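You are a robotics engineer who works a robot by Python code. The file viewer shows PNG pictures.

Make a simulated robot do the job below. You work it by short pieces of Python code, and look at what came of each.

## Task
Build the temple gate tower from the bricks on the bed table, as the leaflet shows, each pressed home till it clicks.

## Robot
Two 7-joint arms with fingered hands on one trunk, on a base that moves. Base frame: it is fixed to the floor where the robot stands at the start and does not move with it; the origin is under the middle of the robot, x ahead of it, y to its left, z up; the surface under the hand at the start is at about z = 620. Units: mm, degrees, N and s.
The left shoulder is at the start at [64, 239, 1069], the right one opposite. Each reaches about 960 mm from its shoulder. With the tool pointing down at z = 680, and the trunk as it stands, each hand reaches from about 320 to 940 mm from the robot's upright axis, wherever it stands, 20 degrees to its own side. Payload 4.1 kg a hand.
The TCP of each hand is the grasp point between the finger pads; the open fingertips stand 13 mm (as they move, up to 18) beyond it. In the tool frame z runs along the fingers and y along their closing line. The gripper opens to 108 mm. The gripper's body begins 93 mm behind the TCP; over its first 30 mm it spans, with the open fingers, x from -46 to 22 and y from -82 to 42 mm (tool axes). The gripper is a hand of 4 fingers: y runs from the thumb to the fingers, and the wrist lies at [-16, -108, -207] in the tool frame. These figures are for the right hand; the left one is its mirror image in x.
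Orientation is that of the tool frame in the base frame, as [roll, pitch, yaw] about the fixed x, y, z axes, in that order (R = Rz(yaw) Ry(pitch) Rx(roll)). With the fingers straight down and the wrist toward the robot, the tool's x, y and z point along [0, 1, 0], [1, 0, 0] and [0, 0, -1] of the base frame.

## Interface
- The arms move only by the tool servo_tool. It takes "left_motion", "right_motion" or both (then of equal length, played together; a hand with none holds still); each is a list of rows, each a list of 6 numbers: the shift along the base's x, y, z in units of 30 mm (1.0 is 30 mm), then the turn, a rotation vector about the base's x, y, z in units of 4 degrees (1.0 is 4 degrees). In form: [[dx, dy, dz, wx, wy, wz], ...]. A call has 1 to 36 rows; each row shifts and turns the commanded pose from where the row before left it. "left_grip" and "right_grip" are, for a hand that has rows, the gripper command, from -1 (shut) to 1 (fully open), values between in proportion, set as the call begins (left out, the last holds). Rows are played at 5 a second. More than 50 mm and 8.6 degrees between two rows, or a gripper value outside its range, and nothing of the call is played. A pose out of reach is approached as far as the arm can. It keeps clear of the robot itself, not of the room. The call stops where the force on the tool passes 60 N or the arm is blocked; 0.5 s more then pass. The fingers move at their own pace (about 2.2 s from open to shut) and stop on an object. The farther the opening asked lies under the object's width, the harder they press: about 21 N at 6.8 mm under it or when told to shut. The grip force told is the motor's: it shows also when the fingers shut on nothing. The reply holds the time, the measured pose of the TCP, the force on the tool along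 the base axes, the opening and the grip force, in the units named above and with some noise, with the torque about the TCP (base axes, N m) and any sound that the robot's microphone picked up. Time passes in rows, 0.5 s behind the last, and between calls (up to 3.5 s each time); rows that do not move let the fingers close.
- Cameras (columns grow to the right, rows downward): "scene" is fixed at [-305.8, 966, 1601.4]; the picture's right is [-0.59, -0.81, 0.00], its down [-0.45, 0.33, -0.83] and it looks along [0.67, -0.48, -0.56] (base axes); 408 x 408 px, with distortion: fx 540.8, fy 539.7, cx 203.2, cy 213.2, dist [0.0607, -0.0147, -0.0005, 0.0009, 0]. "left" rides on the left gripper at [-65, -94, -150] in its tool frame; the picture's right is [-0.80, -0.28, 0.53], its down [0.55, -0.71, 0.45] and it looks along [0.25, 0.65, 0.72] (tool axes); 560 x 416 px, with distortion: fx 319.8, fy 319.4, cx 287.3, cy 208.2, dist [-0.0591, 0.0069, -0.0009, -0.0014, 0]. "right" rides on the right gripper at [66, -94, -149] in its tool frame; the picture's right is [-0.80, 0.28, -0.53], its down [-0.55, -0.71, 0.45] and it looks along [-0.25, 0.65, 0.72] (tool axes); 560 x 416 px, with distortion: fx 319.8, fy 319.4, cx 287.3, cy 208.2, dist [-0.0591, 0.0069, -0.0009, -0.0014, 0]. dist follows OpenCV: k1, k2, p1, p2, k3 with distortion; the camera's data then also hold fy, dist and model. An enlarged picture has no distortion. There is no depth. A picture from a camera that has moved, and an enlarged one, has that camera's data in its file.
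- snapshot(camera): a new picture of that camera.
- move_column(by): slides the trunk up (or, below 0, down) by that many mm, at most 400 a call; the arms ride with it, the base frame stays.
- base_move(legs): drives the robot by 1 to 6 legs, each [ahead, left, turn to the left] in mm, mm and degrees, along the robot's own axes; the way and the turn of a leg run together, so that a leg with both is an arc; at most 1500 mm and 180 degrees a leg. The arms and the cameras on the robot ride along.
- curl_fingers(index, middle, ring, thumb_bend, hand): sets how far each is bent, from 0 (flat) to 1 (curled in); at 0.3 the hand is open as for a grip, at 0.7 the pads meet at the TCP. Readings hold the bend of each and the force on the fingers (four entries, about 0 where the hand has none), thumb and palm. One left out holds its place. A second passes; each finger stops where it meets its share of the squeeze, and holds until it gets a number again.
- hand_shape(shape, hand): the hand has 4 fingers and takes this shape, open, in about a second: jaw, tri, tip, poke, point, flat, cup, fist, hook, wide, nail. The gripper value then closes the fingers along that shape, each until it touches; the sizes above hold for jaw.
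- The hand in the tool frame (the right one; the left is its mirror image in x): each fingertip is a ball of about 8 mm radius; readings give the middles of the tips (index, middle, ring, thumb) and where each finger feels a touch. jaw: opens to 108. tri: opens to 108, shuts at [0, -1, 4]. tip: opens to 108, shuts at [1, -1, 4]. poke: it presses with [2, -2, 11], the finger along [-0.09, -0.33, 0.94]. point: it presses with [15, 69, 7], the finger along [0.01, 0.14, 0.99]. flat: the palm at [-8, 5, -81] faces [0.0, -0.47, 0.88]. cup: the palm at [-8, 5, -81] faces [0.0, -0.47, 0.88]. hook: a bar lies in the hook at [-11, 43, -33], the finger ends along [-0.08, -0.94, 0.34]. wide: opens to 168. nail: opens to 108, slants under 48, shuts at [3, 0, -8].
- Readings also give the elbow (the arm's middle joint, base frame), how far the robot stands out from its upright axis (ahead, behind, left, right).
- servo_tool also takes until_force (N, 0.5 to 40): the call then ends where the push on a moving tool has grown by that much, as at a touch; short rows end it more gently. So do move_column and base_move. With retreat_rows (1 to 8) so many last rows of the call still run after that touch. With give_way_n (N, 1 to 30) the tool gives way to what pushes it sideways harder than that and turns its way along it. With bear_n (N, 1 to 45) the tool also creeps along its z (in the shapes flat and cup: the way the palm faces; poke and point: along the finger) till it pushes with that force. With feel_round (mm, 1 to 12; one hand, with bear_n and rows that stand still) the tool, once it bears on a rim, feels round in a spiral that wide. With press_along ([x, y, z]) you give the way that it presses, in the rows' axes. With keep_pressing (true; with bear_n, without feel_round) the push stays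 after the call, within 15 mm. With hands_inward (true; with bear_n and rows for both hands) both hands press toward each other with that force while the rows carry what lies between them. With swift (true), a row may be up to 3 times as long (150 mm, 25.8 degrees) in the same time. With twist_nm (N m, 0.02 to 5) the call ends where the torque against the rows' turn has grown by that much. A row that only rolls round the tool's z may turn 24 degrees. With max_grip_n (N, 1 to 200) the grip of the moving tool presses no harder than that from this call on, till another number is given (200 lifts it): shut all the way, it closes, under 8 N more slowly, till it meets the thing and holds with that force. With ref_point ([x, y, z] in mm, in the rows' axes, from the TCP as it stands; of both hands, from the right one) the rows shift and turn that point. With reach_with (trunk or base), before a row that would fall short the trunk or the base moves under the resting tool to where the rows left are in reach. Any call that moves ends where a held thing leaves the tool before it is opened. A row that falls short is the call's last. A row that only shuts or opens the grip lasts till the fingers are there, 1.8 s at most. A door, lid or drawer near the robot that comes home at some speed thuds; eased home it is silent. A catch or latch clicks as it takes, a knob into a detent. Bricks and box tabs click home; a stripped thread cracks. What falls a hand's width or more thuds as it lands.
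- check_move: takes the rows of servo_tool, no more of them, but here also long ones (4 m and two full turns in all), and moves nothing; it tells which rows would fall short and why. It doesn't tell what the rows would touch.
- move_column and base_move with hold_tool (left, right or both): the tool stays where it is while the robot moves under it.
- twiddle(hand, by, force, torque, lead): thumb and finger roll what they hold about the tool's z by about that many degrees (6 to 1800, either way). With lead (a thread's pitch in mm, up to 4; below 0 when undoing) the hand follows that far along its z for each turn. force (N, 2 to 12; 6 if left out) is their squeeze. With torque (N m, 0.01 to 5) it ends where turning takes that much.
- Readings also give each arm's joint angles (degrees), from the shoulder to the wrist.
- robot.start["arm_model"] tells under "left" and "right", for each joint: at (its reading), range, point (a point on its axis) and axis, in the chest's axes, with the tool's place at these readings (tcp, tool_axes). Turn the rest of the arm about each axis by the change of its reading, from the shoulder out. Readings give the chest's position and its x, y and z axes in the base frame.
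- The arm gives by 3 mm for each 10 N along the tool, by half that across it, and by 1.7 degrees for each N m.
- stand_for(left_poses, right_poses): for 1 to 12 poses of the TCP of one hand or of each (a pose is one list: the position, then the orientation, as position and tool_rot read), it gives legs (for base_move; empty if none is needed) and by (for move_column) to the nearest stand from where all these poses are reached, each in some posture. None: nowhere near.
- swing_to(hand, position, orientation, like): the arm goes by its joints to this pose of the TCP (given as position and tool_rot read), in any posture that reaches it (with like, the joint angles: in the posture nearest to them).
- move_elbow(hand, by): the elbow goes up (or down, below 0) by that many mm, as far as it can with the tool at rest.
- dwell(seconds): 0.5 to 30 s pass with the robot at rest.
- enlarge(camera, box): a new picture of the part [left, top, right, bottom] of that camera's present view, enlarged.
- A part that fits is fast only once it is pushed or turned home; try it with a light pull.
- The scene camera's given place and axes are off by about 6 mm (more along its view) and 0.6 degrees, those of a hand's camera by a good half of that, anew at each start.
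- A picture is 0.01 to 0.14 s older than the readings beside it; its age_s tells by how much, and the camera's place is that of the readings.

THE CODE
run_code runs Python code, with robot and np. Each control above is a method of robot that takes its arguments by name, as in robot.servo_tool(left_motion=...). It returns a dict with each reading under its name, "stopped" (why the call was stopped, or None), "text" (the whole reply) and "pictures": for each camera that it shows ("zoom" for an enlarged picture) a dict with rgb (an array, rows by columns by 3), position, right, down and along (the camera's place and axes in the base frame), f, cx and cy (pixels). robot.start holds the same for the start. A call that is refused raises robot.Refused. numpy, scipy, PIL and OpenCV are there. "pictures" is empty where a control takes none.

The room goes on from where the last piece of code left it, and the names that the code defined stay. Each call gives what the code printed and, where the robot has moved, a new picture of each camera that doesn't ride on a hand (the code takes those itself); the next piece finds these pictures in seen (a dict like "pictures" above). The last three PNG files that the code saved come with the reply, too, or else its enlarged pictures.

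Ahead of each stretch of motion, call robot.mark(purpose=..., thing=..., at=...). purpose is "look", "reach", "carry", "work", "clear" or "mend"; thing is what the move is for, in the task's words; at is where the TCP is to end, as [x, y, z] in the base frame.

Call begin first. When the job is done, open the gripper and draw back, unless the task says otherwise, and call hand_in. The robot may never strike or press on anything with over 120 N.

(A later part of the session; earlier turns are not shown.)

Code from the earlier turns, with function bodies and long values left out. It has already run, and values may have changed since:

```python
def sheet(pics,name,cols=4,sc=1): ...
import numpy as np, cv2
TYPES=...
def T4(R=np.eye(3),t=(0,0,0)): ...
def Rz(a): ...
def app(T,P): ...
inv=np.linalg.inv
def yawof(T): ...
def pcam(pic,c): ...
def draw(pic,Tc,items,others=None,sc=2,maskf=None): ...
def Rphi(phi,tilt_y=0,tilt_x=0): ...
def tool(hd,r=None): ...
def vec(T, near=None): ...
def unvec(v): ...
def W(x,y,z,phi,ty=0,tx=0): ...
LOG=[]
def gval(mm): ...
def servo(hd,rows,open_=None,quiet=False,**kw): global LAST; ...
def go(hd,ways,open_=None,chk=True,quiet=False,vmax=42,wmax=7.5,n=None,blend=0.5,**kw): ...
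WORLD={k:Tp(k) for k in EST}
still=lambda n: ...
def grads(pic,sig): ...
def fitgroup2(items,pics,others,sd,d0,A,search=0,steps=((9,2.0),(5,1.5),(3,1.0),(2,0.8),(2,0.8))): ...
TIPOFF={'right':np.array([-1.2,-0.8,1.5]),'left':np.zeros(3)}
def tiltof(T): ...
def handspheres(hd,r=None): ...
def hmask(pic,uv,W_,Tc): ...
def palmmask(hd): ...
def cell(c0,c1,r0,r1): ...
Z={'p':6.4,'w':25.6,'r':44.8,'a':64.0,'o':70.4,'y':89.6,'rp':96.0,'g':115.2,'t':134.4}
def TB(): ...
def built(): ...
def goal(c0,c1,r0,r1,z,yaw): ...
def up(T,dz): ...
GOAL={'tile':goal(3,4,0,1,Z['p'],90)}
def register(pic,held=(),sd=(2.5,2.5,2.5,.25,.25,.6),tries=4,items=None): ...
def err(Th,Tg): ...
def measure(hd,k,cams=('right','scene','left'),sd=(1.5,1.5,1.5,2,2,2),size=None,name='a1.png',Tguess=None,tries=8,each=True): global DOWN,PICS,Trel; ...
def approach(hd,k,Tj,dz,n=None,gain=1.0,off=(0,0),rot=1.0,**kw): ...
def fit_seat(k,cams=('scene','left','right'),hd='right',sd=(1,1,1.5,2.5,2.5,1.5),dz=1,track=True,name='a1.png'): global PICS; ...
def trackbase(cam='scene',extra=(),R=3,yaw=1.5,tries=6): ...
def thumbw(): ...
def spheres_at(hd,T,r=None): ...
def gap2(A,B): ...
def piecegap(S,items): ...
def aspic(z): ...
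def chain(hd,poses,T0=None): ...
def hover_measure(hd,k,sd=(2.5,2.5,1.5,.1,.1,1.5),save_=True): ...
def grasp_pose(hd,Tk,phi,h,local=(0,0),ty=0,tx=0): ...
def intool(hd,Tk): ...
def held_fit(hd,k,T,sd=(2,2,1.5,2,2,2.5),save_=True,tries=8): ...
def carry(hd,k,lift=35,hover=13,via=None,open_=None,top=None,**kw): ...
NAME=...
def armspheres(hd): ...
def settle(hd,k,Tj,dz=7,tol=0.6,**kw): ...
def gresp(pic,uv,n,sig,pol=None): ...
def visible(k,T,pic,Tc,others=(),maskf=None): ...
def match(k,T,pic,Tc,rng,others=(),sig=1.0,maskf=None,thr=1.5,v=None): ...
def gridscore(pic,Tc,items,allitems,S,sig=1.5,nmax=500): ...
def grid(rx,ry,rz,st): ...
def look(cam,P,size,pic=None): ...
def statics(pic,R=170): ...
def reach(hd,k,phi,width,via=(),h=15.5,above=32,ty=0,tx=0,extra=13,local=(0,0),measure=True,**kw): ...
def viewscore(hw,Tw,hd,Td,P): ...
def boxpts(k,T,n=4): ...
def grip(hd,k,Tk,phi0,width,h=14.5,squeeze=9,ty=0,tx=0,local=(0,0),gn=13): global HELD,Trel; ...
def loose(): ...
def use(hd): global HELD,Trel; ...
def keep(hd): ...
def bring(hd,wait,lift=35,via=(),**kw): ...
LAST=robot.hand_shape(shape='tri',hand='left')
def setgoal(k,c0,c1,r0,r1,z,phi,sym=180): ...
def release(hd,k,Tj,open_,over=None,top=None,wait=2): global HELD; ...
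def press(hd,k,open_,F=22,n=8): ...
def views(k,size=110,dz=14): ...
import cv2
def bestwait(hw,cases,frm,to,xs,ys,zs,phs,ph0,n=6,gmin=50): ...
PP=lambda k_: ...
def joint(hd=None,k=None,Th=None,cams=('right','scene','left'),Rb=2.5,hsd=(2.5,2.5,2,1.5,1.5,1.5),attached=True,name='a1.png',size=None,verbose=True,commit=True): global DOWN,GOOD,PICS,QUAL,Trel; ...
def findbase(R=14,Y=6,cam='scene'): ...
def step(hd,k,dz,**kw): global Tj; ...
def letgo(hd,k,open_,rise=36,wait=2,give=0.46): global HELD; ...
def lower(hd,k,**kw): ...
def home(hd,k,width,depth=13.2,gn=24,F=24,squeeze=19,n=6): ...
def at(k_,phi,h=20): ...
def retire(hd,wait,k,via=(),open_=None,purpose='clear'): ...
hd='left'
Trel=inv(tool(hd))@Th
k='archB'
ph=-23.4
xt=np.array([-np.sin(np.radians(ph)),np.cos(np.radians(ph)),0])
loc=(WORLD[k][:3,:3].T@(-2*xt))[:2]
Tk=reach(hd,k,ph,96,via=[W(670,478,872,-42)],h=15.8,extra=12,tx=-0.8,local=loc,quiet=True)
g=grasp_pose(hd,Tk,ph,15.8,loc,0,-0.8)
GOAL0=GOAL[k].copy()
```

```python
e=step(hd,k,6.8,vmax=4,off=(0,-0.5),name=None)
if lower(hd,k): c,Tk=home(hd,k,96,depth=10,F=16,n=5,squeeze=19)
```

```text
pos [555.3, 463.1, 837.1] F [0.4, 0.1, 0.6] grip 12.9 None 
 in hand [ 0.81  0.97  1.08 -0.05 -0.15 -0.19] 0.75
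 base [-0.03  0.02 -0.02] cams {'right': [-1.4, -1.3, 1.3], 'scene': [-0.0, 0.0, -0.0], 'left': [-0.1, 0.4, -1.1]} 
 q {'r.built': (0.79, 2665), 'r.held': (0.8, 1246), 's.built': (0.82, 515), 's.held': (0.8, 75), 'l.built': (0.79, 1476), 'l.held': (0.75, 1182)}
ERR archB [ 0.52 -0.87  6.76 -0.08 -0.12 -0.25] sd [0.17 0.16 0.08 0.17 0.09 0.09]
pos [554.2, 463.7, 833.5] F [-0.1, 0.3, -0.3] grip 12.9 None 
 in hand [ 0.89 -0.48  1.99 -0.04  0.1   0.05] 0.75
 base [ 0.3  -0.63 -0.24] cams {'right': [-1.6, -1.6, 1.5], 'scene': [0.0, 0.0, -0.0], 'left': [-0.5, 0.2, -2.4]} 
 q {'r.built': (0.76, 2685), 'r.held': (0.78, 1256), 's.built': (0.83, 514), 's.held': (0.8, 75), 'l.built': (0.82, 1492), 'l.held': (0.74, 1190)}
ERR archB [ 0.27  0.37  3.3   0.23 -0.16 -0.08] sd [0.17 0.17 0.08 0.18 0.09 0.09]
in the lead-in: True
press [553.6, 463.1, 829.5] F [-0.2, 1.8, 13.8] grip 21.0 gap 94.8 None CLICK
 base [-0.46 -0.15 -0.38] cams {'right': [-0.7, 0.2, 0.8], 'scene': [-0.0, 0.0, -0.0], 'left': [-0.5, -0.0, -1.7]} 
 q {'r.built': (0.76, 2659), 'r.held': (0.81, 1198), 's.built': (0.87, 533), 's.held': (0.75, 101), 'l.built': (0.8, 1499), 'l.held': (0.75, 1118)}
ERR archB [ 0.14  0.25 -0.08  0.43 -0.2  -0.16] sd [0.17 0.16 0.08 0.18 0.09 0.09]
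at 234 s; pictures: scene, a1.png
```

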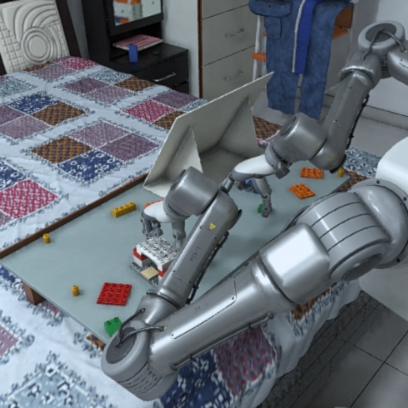

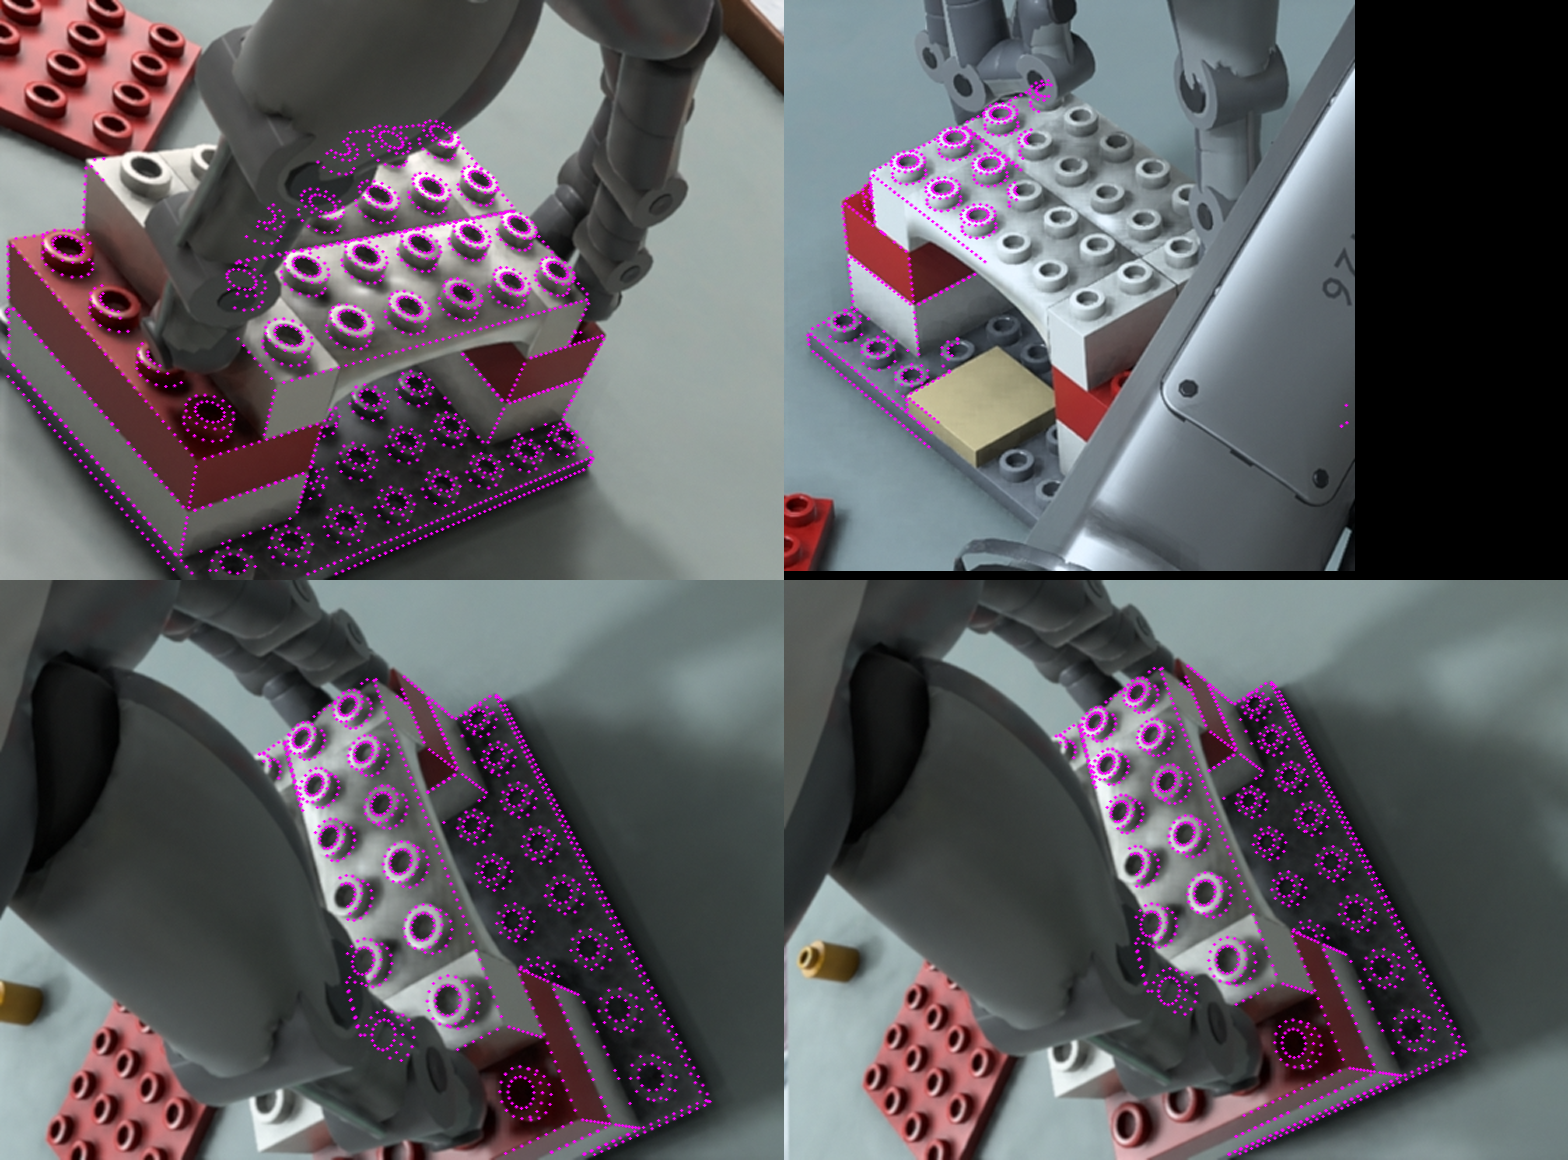

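```python
letgo(hd,k,108,rise=38)
k='goldA'
robot.mark(purpose='reach',thing=NAME[k],at=[443,562,785])
LAST=robot.hand_shape(shape='tip',hand='left');print(LAST['left_fingertips'],LAST['left_position'])
_gp=grasp_pose
def grasp_pose(hd,Tk,phi,h,local=(0,0),ty=0,tx=0):
    if LAST[hd+'_shape']!='tip': return _gp(hd,Tk,phi,h,local,ty,tx)
    R=Rphi(phi,ty,tx);P=app(Tk,[local[0],local[1],h])+R@TIPOFF[hd]-R@TIPMID[hd];return W(*P,phi,ty,tx)
TIPMID={'left':np.array([-1.,-0.7,3.7]),'right':np.array([1.,-0.7,3.7])}
print(chain('left',[W(480,540,870,-60),W(443,562,817,-90),W(443,562,785,-90),W(493,500,850,-90),W(493,500,828,-90)]))
Tk=reach(hd,k,-90.5,15,via=[W(475,540,868,-62)],h=15,above=28,extra=16,measure=False)
Tk=hover_measure(hd,k,sd=(2.5,2.5,1,.1,.1,.1));print(intool(hd,Tk))
```

```text
off [553.8, 463.5, 867.6] rose 38.1 [0.2, -0.1, 0.1] None []
[[-0.1, 60.3, 3.6], [9.0, -3.4, -50.4], [26.8, -7.7, -60.3], [7.4, -61.3, 2.0]] [553.7, 463.7, 867.2]
every row is in reach
gaps: other hand 62 fingers (np.float64(10.7), 'archA') rows 16
t 239.9 stopped: None | pos [442.4, 561.2, 812.5] rot [179.7, -0.3, -0.3] F [-0.1, -0.9, -1.5] M [-0.01, 0.02, 0.01] gap 29.1 grip 0.0
   tips [[0.0, 22.7, 4.0], [9.3, -4.0, -51.5], [26.8, -7.7, -60.3], [1.7, -24.7, 4.7]] ff [0.1, 0.0, 0.0, 0.0, 0.1, 0.1] q [7.7, 72.8, -9.2, 125.5, 104.2, -74.9, -53.2] elbow [141.4, 812.0, 1012.0]
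   >> left joints allow a turn about the tool's z of: [160.0, -70.0]
  goldA seen [-0.37  0.07  2.58  0.03  0.02 -0.  ] (np.float64(3.94), 0.61, 112)
[-0.45 -1.05 44.77]
at 240 s; pictures: scene, a1.png
```

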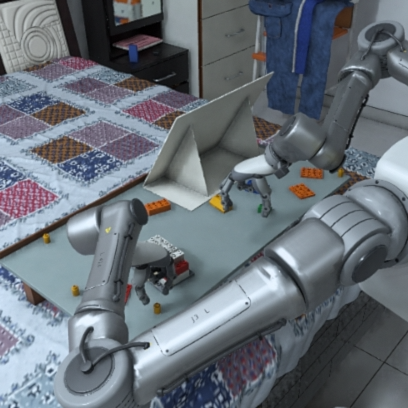

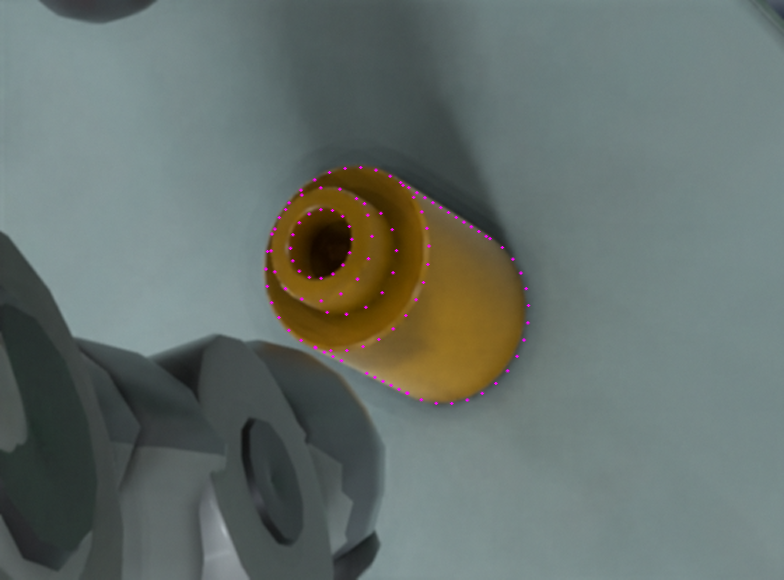

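```python
TIPMID['left']=np.array([0.,-0.9,4.0])
g=grasp_pose(hd,Tk,-90.5,14.5)
go(hd,[g],vmax=9,until_force=5)
def tipviews(hd,k,Tk,size=55,cams=('left','right','scene')):
    out=[]
    for c in cams:
        p=look(c,app(Tk,[0,0,12]),size)
        if p is None: continue
        im=draw(p,p['Tc'],[(k,Tk)],sc=1.4);tips=np.array(LAST[hd+'_fingertips'])
        for t in tips[tips[:,2]>-20]:
            cc=app(inv(p['Tc'])@tool(hd),[t-TIPOFF[hd]]);uv=pcam(p,cc)[0];cv2.circle(im,(int(uv[0]*1.4),int(uv[1]*1.4)),int(8*p['f']/cc[0,2]*1.4),(0,255,0),1)
        out.append(im)
    sheet(out,'a1.png',2)
Tk2=held_fit(hd,k,Tk,sd=(1.5,1.5,1,.1,.1,.1),save_=False)
tipviews(hd,k,Tk2)
```

```text
t 241.7 stopped: None | pos [442.2, 561.8, 786.4] rot [-179.8, 0.2, -0.5] F [1.0, -0.2, -0.8] M [-0.02, 0.01, -0.02] gap 29.1 grip 0.1
   tips [[0.0, 22.7, 4.0], [9.3, -4.0, -51.5], [26.8, -7.7, -60.3], [1.7, -24.7, 4.7]] ff [0.1, 0.0, 0.0, 0.0, 0.0, 0.0] q [7.3, 70.9, -12.0, 124.2, 101.2, -74.4, -54.3] elbow [142.5, 804.7, 999.4]
   >> left joints allow a turn about the tool's z of: [160.0, -80.0]
 held goldA [-0.45  0.61 -0.4   0.01  0.01  0.  ] (np.float64(4.02), 0.53, 111) in tool [-0.41 -0.76 19.08]
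at 242 s; pictures: scene, a1.png
```

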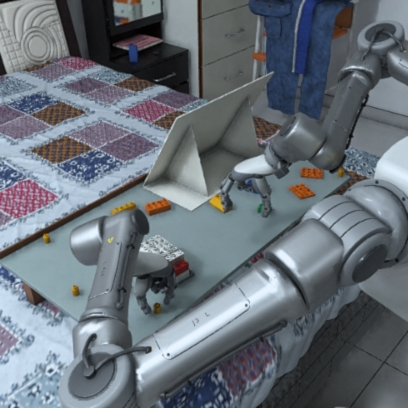

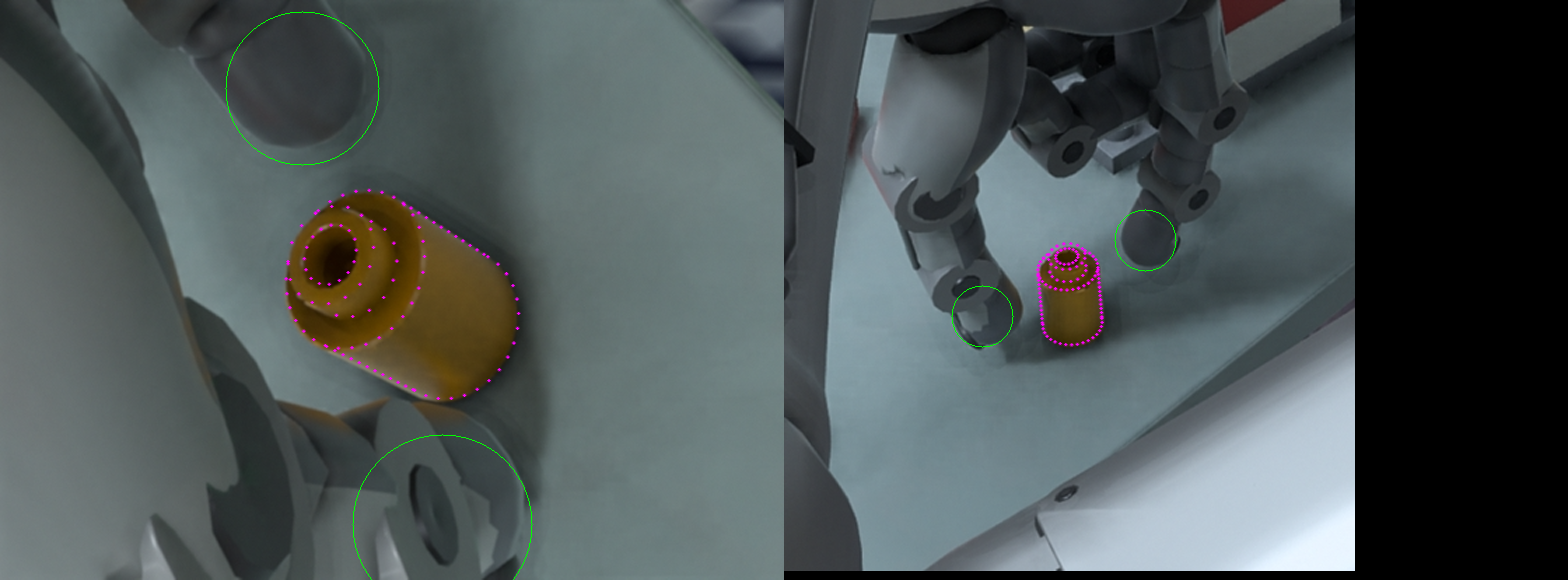

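```python
r=servo(hd,still(4),open_=5,max_grip_n=7)
Th=held_fit(hd,k,Tk2,sd=(1.5,1.5,1,1,1,.1),save_=False);Trel=inv(tool(hd))@Th;HELD=k;keep(hd)
tipviews(hd,k,Th)
```

```text
t 243.4 stopped: None | pos [442.4, 561.7, 786.6] rot [-179.8, 0.2, -0.5] F [-0.5, -0.7, -0.6] M [0.0, 0.01, 0.02] gap 14.7 grip 7.3
   tips [[-2.3, 13.3, 4.3], [9.1, -3.7, -61.4], [27.1, -6.8, -68.9], [0.3, -13.8, 3.0]] ff [6.1, 0.0, 0.0, 0.1, 6.3, 0.0] q [7.4, 70.9, -12.0, 124.2, 101.2, -74.3, -54.2] elbow [142.5, 804.7, 999.4]
   >> left_mean force: [0.12, -0.13, 0.21]
   >> left_touch: [[-0.8, 8.0, 4.3], -, -, [-1.2, -6.7, 2.8]]
   >> right_mean force: [-0.02, 0.02, 0.06]
   >> left joints allow a turn about the tool's z of: [160.0, -80.0]
 held goldA [-0.8  -1.62 -0.01  0.47  0.76  0.  ] (np.float64(3.99), 0.73, 83) in tool [-1.4   0.77 19.29]
at 243 s; pictures: scene, a1.png
```

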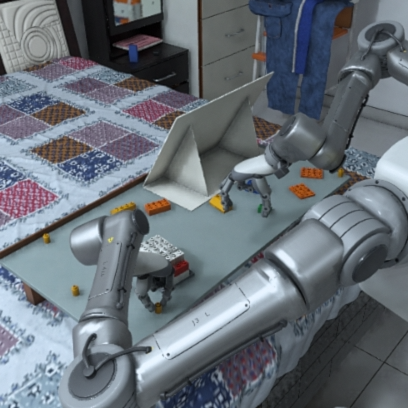

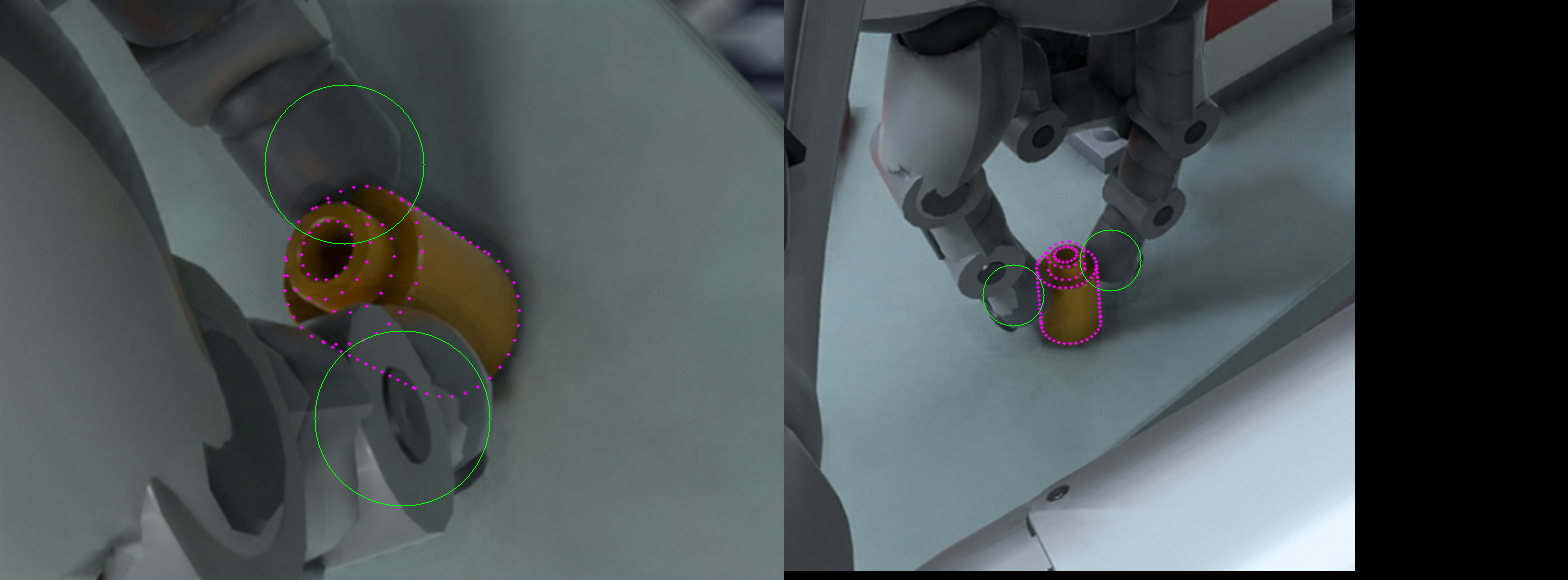

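```python
def roundgoal(hd,k,c,r_,z,phi):
    y=yawof(tool(hd)@Trel)+(phi-vec(tool(hd))[3])-yawof(TB());GOAL[k]=goal(c,c,r_,r_,z,y)
def carry_off(hd,k,off,**kw):
    G0=GOAL[k].copy();GOAL[k]=T4(t=(off[0],off[1],0))@G0
    try: return carry(hd,k,**kw)
    finally: GOAL[k]=G0
print(yawof(TB()))
roundgoal(hd,k,7,1,Z['r'],yawof(TB())-97)
r=carry_off(hd,k,(-5,0),lift=48,hover=13,top=10,quiet=True)
RS=dict(hsd=(1.5,1.5,1.5,1.5,1.5,.05),size=60)
Tj=joint(hd,k,**RS)
if GOOD: keep(hd)
```

```text
5.599298080092755
gaps: other hand 125 fingers (np.float64(4.2), 'archA') piece (np.float64(4.1), 'archA') stand 290
 in hand [-0.52  0.63  0.39  0.07  0.29  0.  ] 0.7
 base [-0.73 -0.38 -0.14] cams {'right': [-0.5, -0.5, 0.6], 'scene': [-0.1, 0.0, 0.1], 'left': [-0.4, -0.5, -1.1]} 
 q {'r.built': (0.86, 2128), 'r.held': (0.61, 140), 's.built': (0.8, 1240), 's.held': (0.87, 95), 'l.built': (0.74, 1282), 'l.held': (0.74, 170)}
ERR goldA [-4.34 -0.14 11.31 -0.5   0.59  0.15] sd [0.13 0.14 0.03 0.15 0.1  1.49]
at 245 s; pictures: scene, a1.png
```

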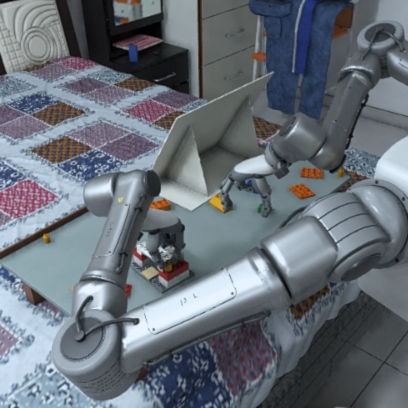

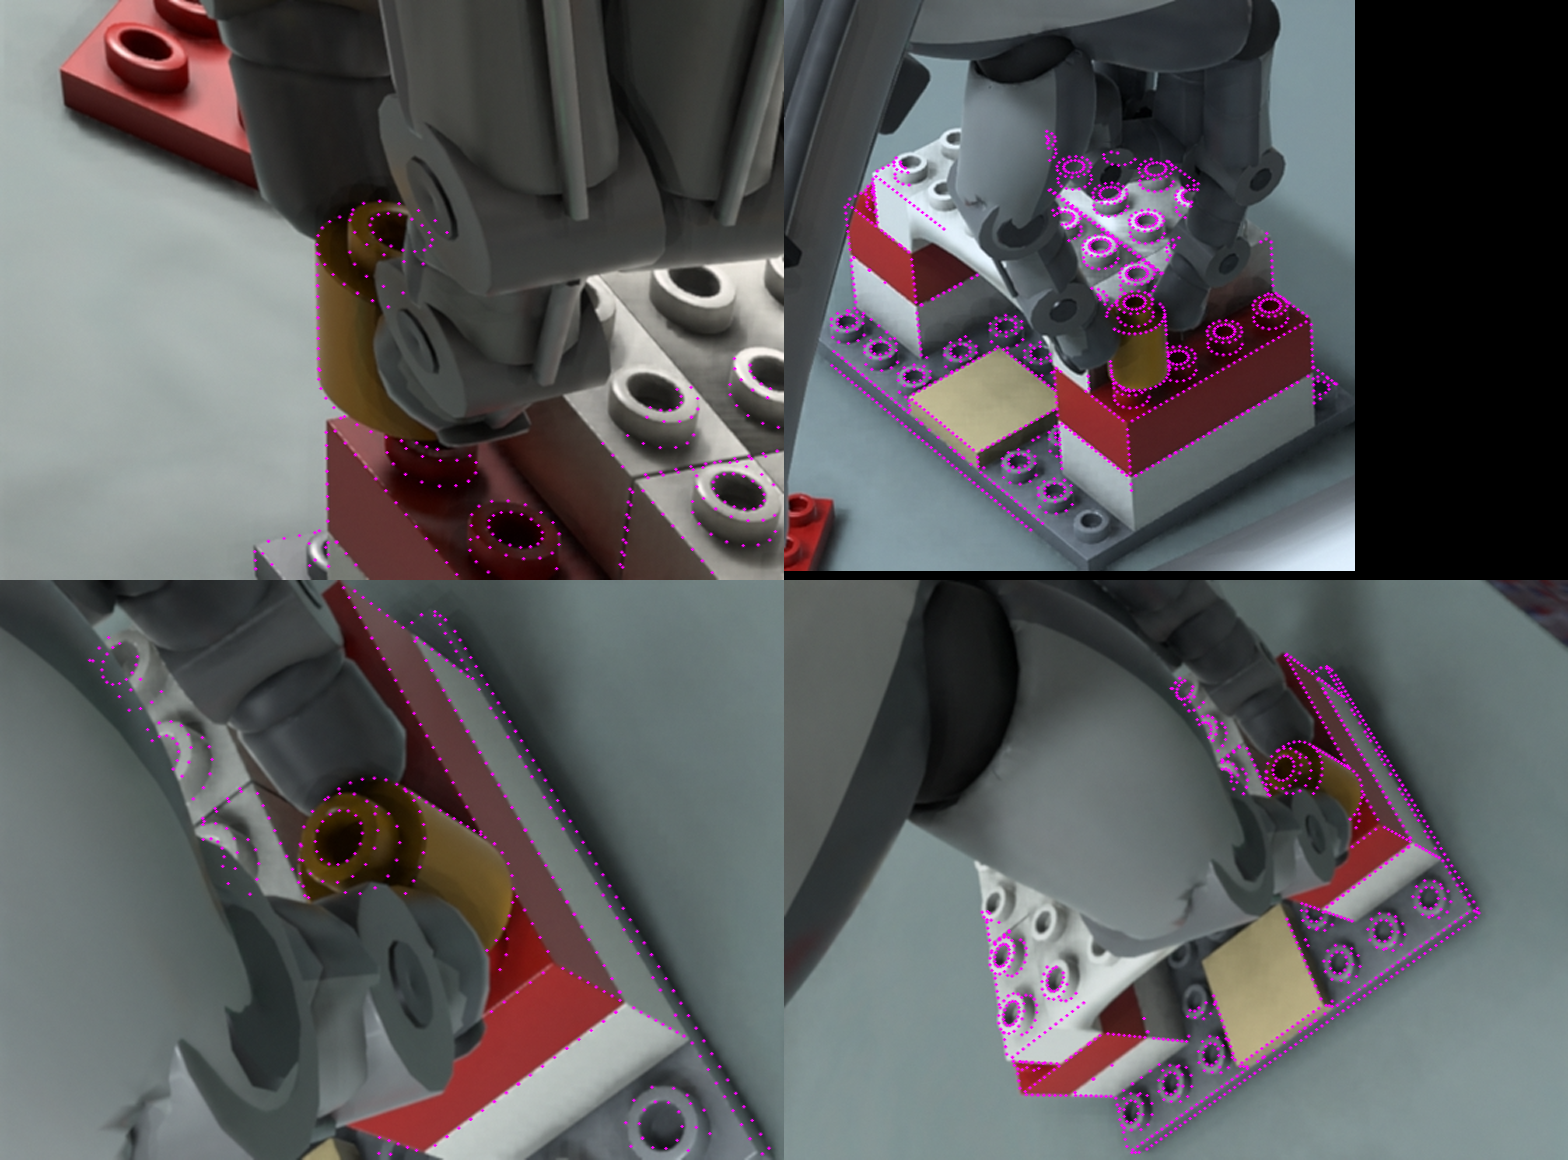

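```python
def fixyaw(k):
    if TYPES[k][0]=='round': GOAL[k]=GOAL[k]@T4(Rz(err(Tj,TB()@GOAL[k])[5]))
fixyaw(k);e=step(hd,k,6.8,vmax=3,off=(-0.4,0),size=60,name=None);fixyaw(k)
ok=lower(hd,k,size=60);print(LAST['left_touch'],LAST['left_finger forces'])
```

```text
pos [495.4, 499.5, 838.5] F [-0.3, -0.8, 0.6] grip 6.8 None 
 in hand [-0.84  1.5  -2.06  0.56 -0.18 -0.  ] 0.7
 base [0.03 0.08 0.04] cams {'right': [-0.6, -0.4, 0.6], 'scene': [-0.1, 0.1, 0.0], 'left': [0.5, -0.3, 0.4]} 
 q {'r.built': (0.86, 2120), 'r.held': (0.59, 148), 's.built': (0.8, 1322), 's.held': (0.74, 94), 'l.built': (0.78, 1528), 'l.held': (0.74, 162)}
ERR goldA [-0.33 -1.05  7.62 -0.07  0.09 -0.14] sd [0.14 0.14 0.03 0.14 0.1  1.5 ]
pos [495.9, 502.0, 832.1] F [-0.7, 0.5, 3.8] grip 6.7 None 
 in hand [-0.69 -2.14  2.21  1.42  2.26  0.02] 0.75
 base [ 0.17  0.19 -0.2 ] cams {'right': [-0.5, -0.5, 0.5], 'scene': [-0.1, 0.0, 0.1], 'left': [0.6, 0.1, -0.6]} 
 q {'r.built': (0.85, 1937), 'r.held': (0.58, 154), 's.built': (0.8, 1165), 's.held': (0.78, 96), 'l.built': (0.75, 1274), 'l.held': (0.74, 168)}
ERR goldA [-0.46 -0.38  2.54  1.74  2.27  0.18] sd [0.15 0.15 0.03 0.16 0.11 1.5 ]
in the lead-in: True
[[-0.5, 9.1, 4.5], None, None, [0.3, -6.3, 4.2]] [6.0, 0.1, 0.0, 0.1, 6.3, 0.0]
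at 248 s; pictures: scene, a1.png
```

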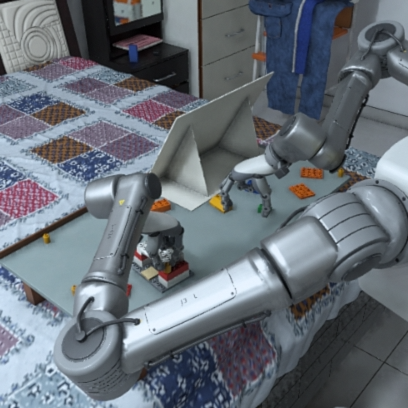

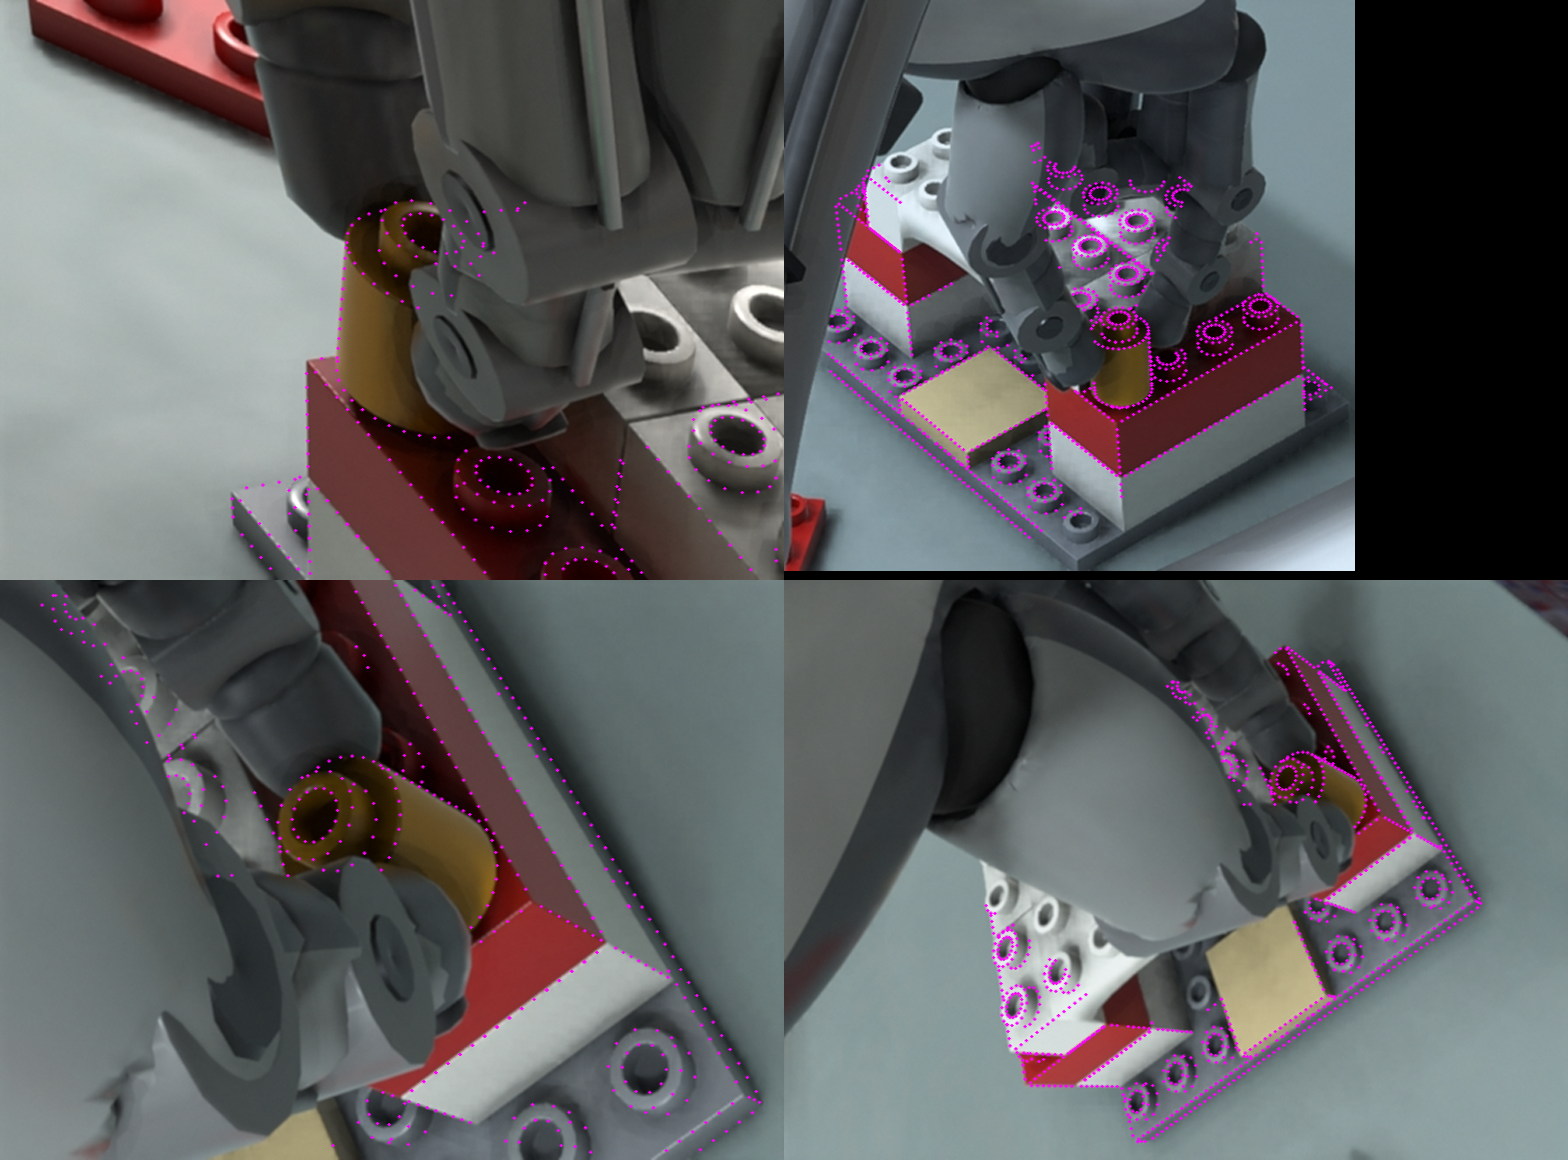

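```python
c,Tk=home(hd,k,15,depth=5.5,gn=12,F=8,squeeze=13,n=4);print(LAST['left_touch'])
```

```text
press [494.3, 502.1, 829.0] F [0.9, -0.3, 7.4] grip 11.6 gap 13.0 None no click
 base [ 0.14 -0.02  0.  ] cams {'right': [-0.4, -0.4, 0.6], 'scene': [-0.0, 0.0, 0.1], 'left': [0.8, -0.2, -0.8]} 
 q {'r.built': (0.83, 1860), 'r.held': (0.61, 146), 's.built': (0.76, 1092), 's.held': (0.85, 89), 'l.built': (0.76, 1244), 'l.held': (0.77, 150)}
ERR goldA [-0.45 -0.25  0.38  0.55  1.16  0.04] sd [0.16 0.16 0.03 0.14 0.1  1.5 ]
[[-1.5, 8.9, 3.7], None, None, [-0.2, -6.6, 2.7]]
at 249 s; pictures: scene, a1.png
```

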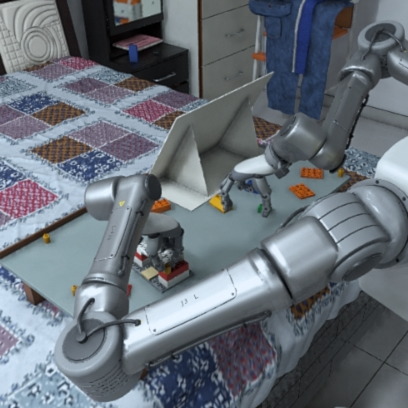

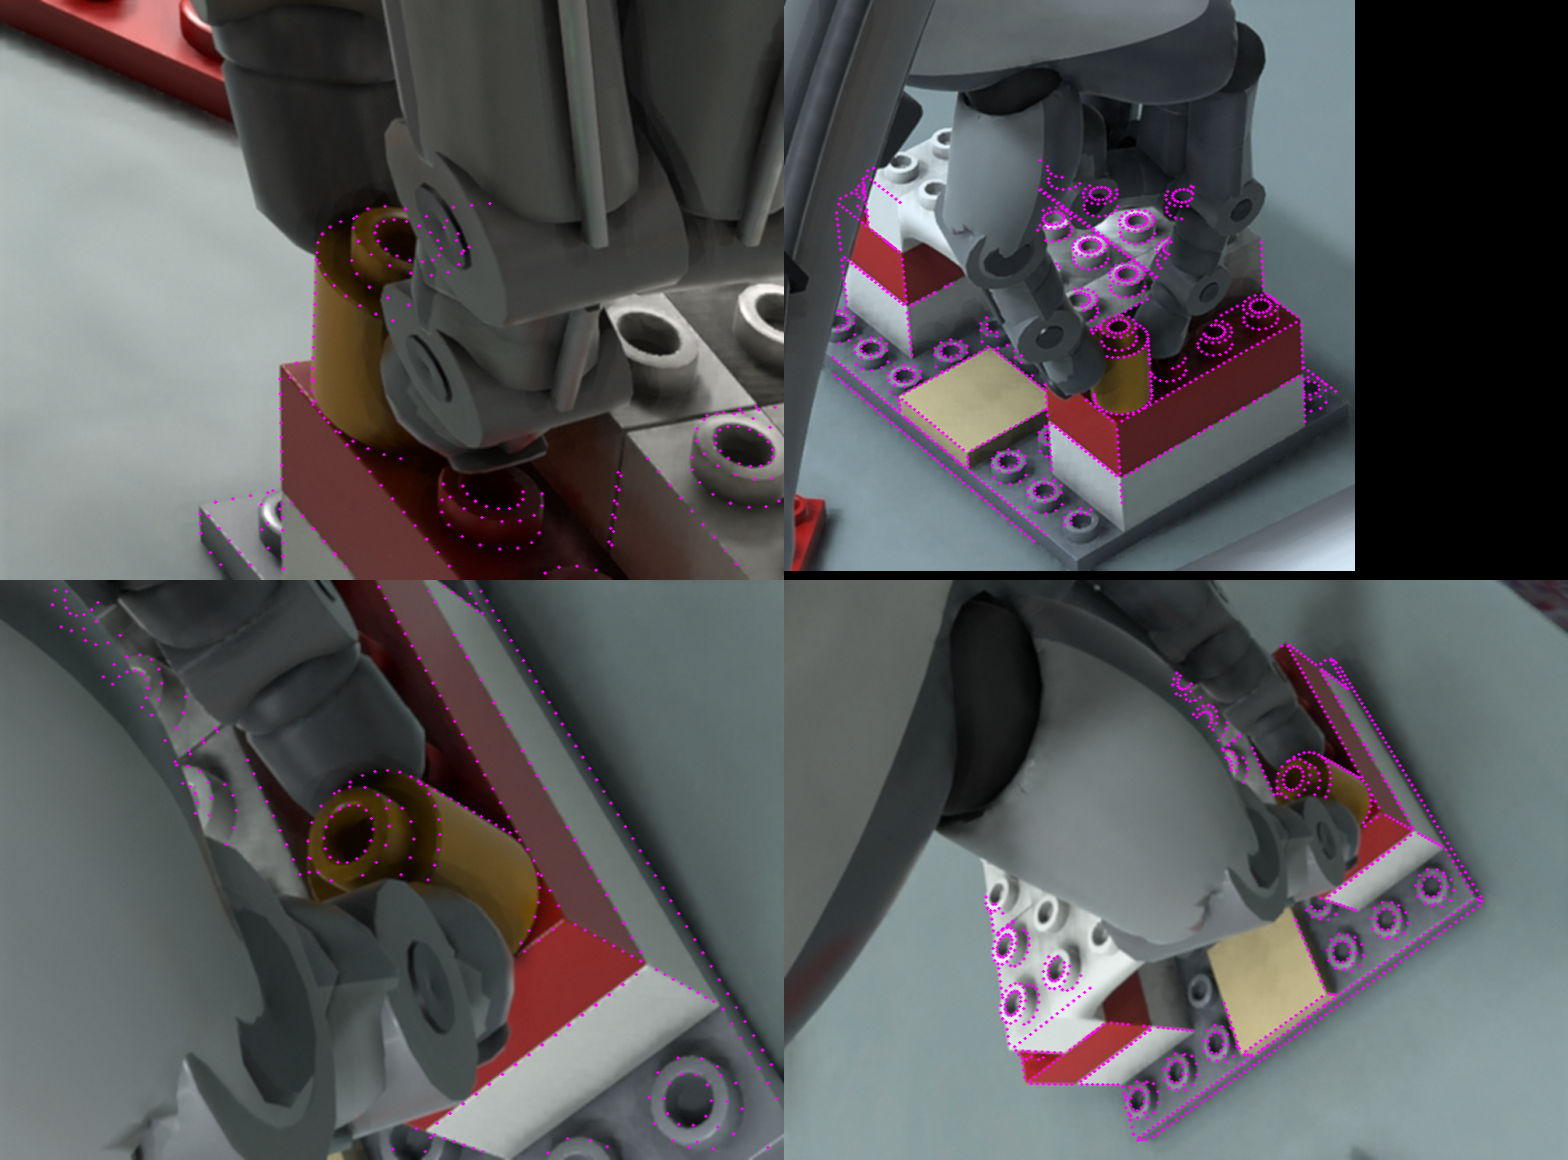

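```python
print([ (r['t'],[l for l in r['text'].split('\n') if 'heard' in l]) for r in LOG[-5:]])
r=servo(hd,[[0,0,-1.1/30,0,0,0]]*3,until_force=8)
Tk=joint(hd,k,Th=Tk,attached=False,size=60,name=None)
views(k,60,10)
```

```text
[(243.4, []), (245.0, []), (246.0, []), (247.7, []), (249.2, [])]
t 250.5 stopped: stopped in row 3 (left hand): the force on the tool changed by as much as was asked; the commanded pose now lies on the row's line, as far along as the tool got | pos [495.6, 501.7, 829.7] rot [-179.6, -0.8, -1.2] F [-0.1, 0.9, 3.4] M [-0.01, 0.01, 0.04] gap 13.4 grip 11.3
   tips [[-0.9, 13.3, 4.4], [8.8, -3.0, -62.5], [27.1, -3.6, -71.1], [0.1, -12.5, 2.0]] ff [11.4, 0.0, 0.1, 0.1, 11.6, 0.1] q [22.6, 65.7, -18.7, 123.5, 98.9, -78.0, -44.3] elbow [215.6, 781.8, 984.6]
   >> left_touch: [[-1.1, 7.9, 3.4], -, -, [-1.1, -6.6, 3.3]]
   >> left joints allow a turn about the tool's z of: [170.0, -120.0]
   >> heard: click
   >> stopped in row 3 (left hand): the force on the tool changed by as much as was asked; the commanded pose now lies on the row's line, as far along as the tool got
 base [ 0.34  0.08 -0.11] cams {'right': [-0.4, -0.3, 0.4], 'scene': [-0.0, 0.0, 0.1], 'left': [-0.5, -0.4, -1.5]} 
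 q {'r.built': (0.86, 1978), 'r.held': (0.59, 158), 's.built': (0.76, 1092), 's.held': (0.82, 91), 'l.built': (0.8, 1244), 'l.held': (0.77, 150)}
ERR goldA [-0.45 -0.31  0.3  -0.27  1.46  0.14] sd [0.16 0.15 0.03 0.14 0.1  1.5 ]
at 251 s; pictures: scene, a1.png
```

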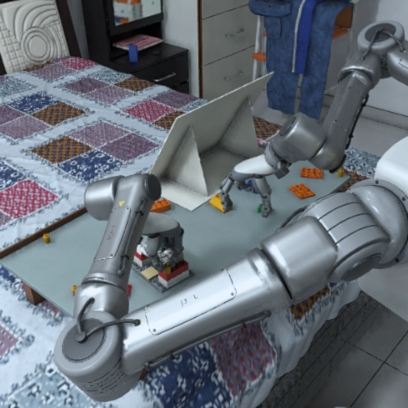

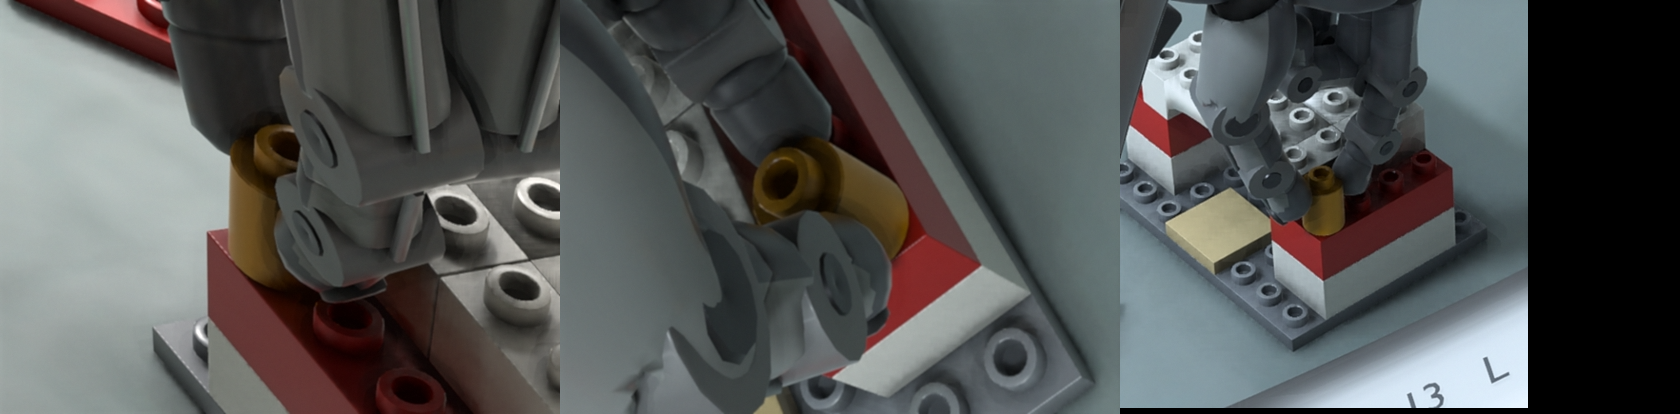

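```python
letgo(hd,k,30,rise=36,wait=2)
k='goldB';ph=round(yawof(TB())-83,1);TIPMID['left']=np.array([-0.4,-0.3,4.0])
Tk=reach(hd,k,ph,15,via=[W(545,600,862,-84)],h=15,above=28,extra=16,measure=False,quiet=True)
Tk=hover_measure(hd,k,sd=(2.5,2.5,1,.1,.1,.1),save_=False);print(intool(hd,Tk))
g=grasp_pose(hd,Tk,ph,14.7)
go(hd,[g],vmax=9,until_force=5,quiet=True);print(LAST['stopped'],LAST['left_position'],LAST['left_fingertips'])
Tk2=held_fit(hd,k,Tk,sd=(1.5,1.5,1,.1,.1,.1),save_=False)
tipviews(hd,k,Tk2)
```

```text
off [495.4, 501.3, 865.2] rose 35.5 [-0.5, -0.9, -0.4] None []
gaps: other hand 124 fingers (np.float64(15.9), 'goldB') rows 8
  goldB seen [-1.11  0.15  2.53  0.03  0.03 -0.  ] (np.float64(4.05), 0.66, 114)
[-0.66  0.36 44.03]
None [598.3, 676.6, 786.9] [[-0.3, 22.8, 3.6], [9.3, -3.8, -50.8], [26.7, -7.5, -60.0], [2.2, -23.8, 3.6]]
 held goldB [ 0.13  0.21  0.2  -0.05  0.1   0.  ] (np.float64(4.06), 0.6, 112) in tool [-0.24 -1.76 19.03]
at 256 s; pictures: scene, a1.png
```

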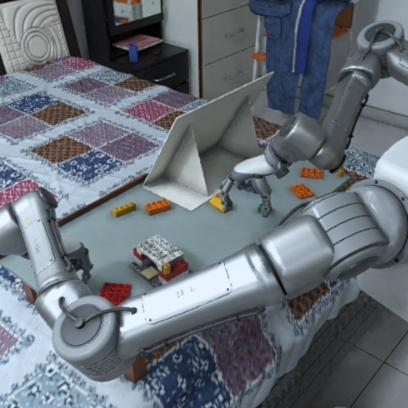

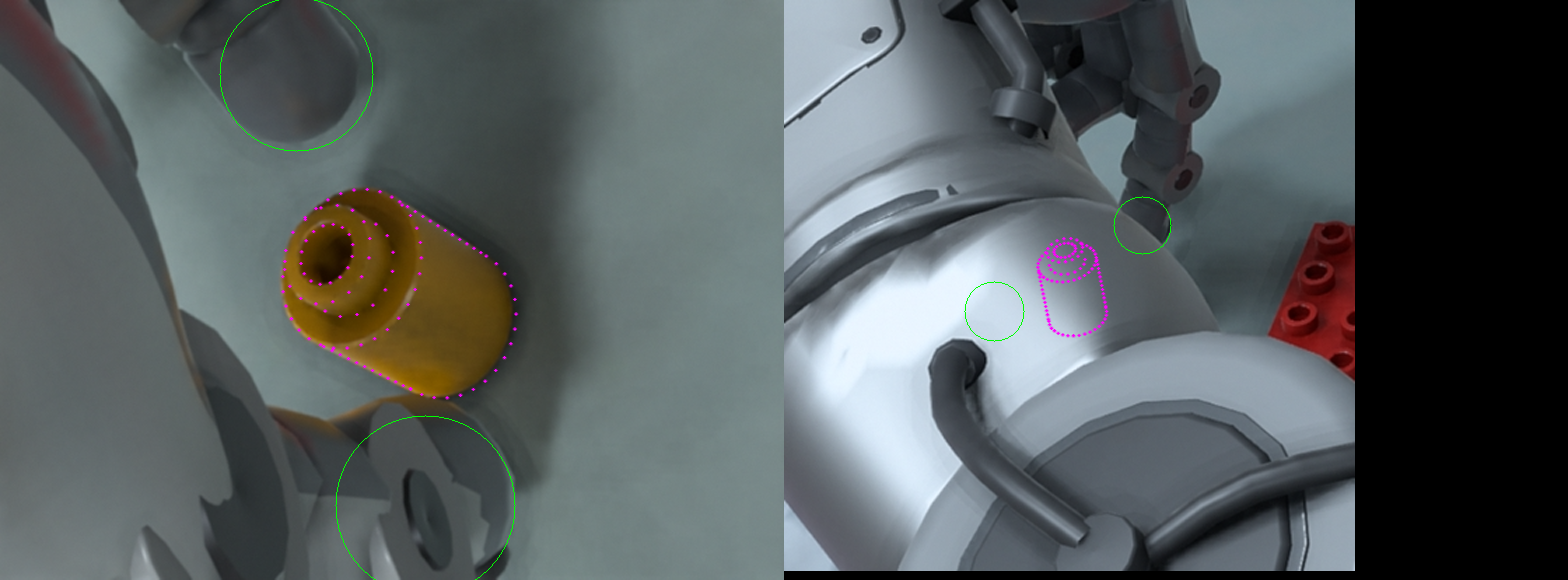

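```python
r=servo(hd,still(4),open_=5,max_grip_n=7,quiet=True);print(r['left_finger_gap'],r['left_grip_force'],r.get('left_touch'))
assert 12<r['left_finger_gap']<17
Th=held_fit(hd,k,Tk2,sd=(1.5,1.5,1,1,1,.1),save_=False);Trel=inv(tool(hd))@Th;HELD=k;keep(hd)
roundgoal(hd,k,0,1,Z['r'],yawof(TB())-83)
r=carry_off(hd,k,(5.5,0),lift=48,hover=13,top=10,quiet=True)
Tj=joint(hd,k,**RS)
if GOOD: keep(hd)
```

```text
9.4 7.2 [[-0.9, 7.1, 4.9], None, None, [0.1, -9.3, 3.0]]
Traceback (most recent call last):
  File "code124", line 2, in <module>
    assert 12<r['left_finger_gap']<17
           ^^^^^^^^^^^^^^^^^^^^^^^^^^
AssertionError
at 258 s; pictures: scene
```

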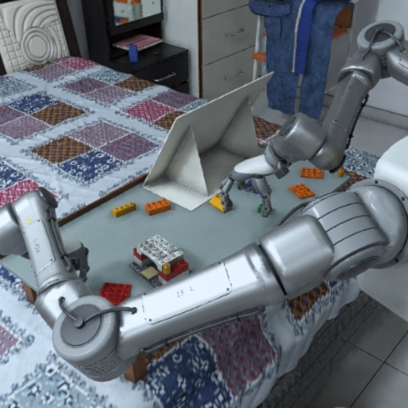

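```python
print(LAST['left_fingertips'],LAST['left_finger forces'],LAST['left_ft_force'])
Th=held_fit(hd,k,Tk2,sd=(1.5,1.5,1,2,2,.1),save_=False)
tipviews(hd,k,Th)
```

```text
[[-1.1, 11.7, 5.1], [8.8, -3.5, -59.7], [27.1, -6.0, -69.4], [-0.3, -15.7, 2.9]] [6.8, 0.0, 0.1, 0.0, 6.8, 0.0] [-0.2, -0.2, 0.2]
 held goldB [-0.51  0.43  0.31  1.26  0.68 -0.  ] (np.float64(3.94), 0.69, 78) in tool [-0.8  -2.52 18.83]
at 258 s; pictures: a1.png
```

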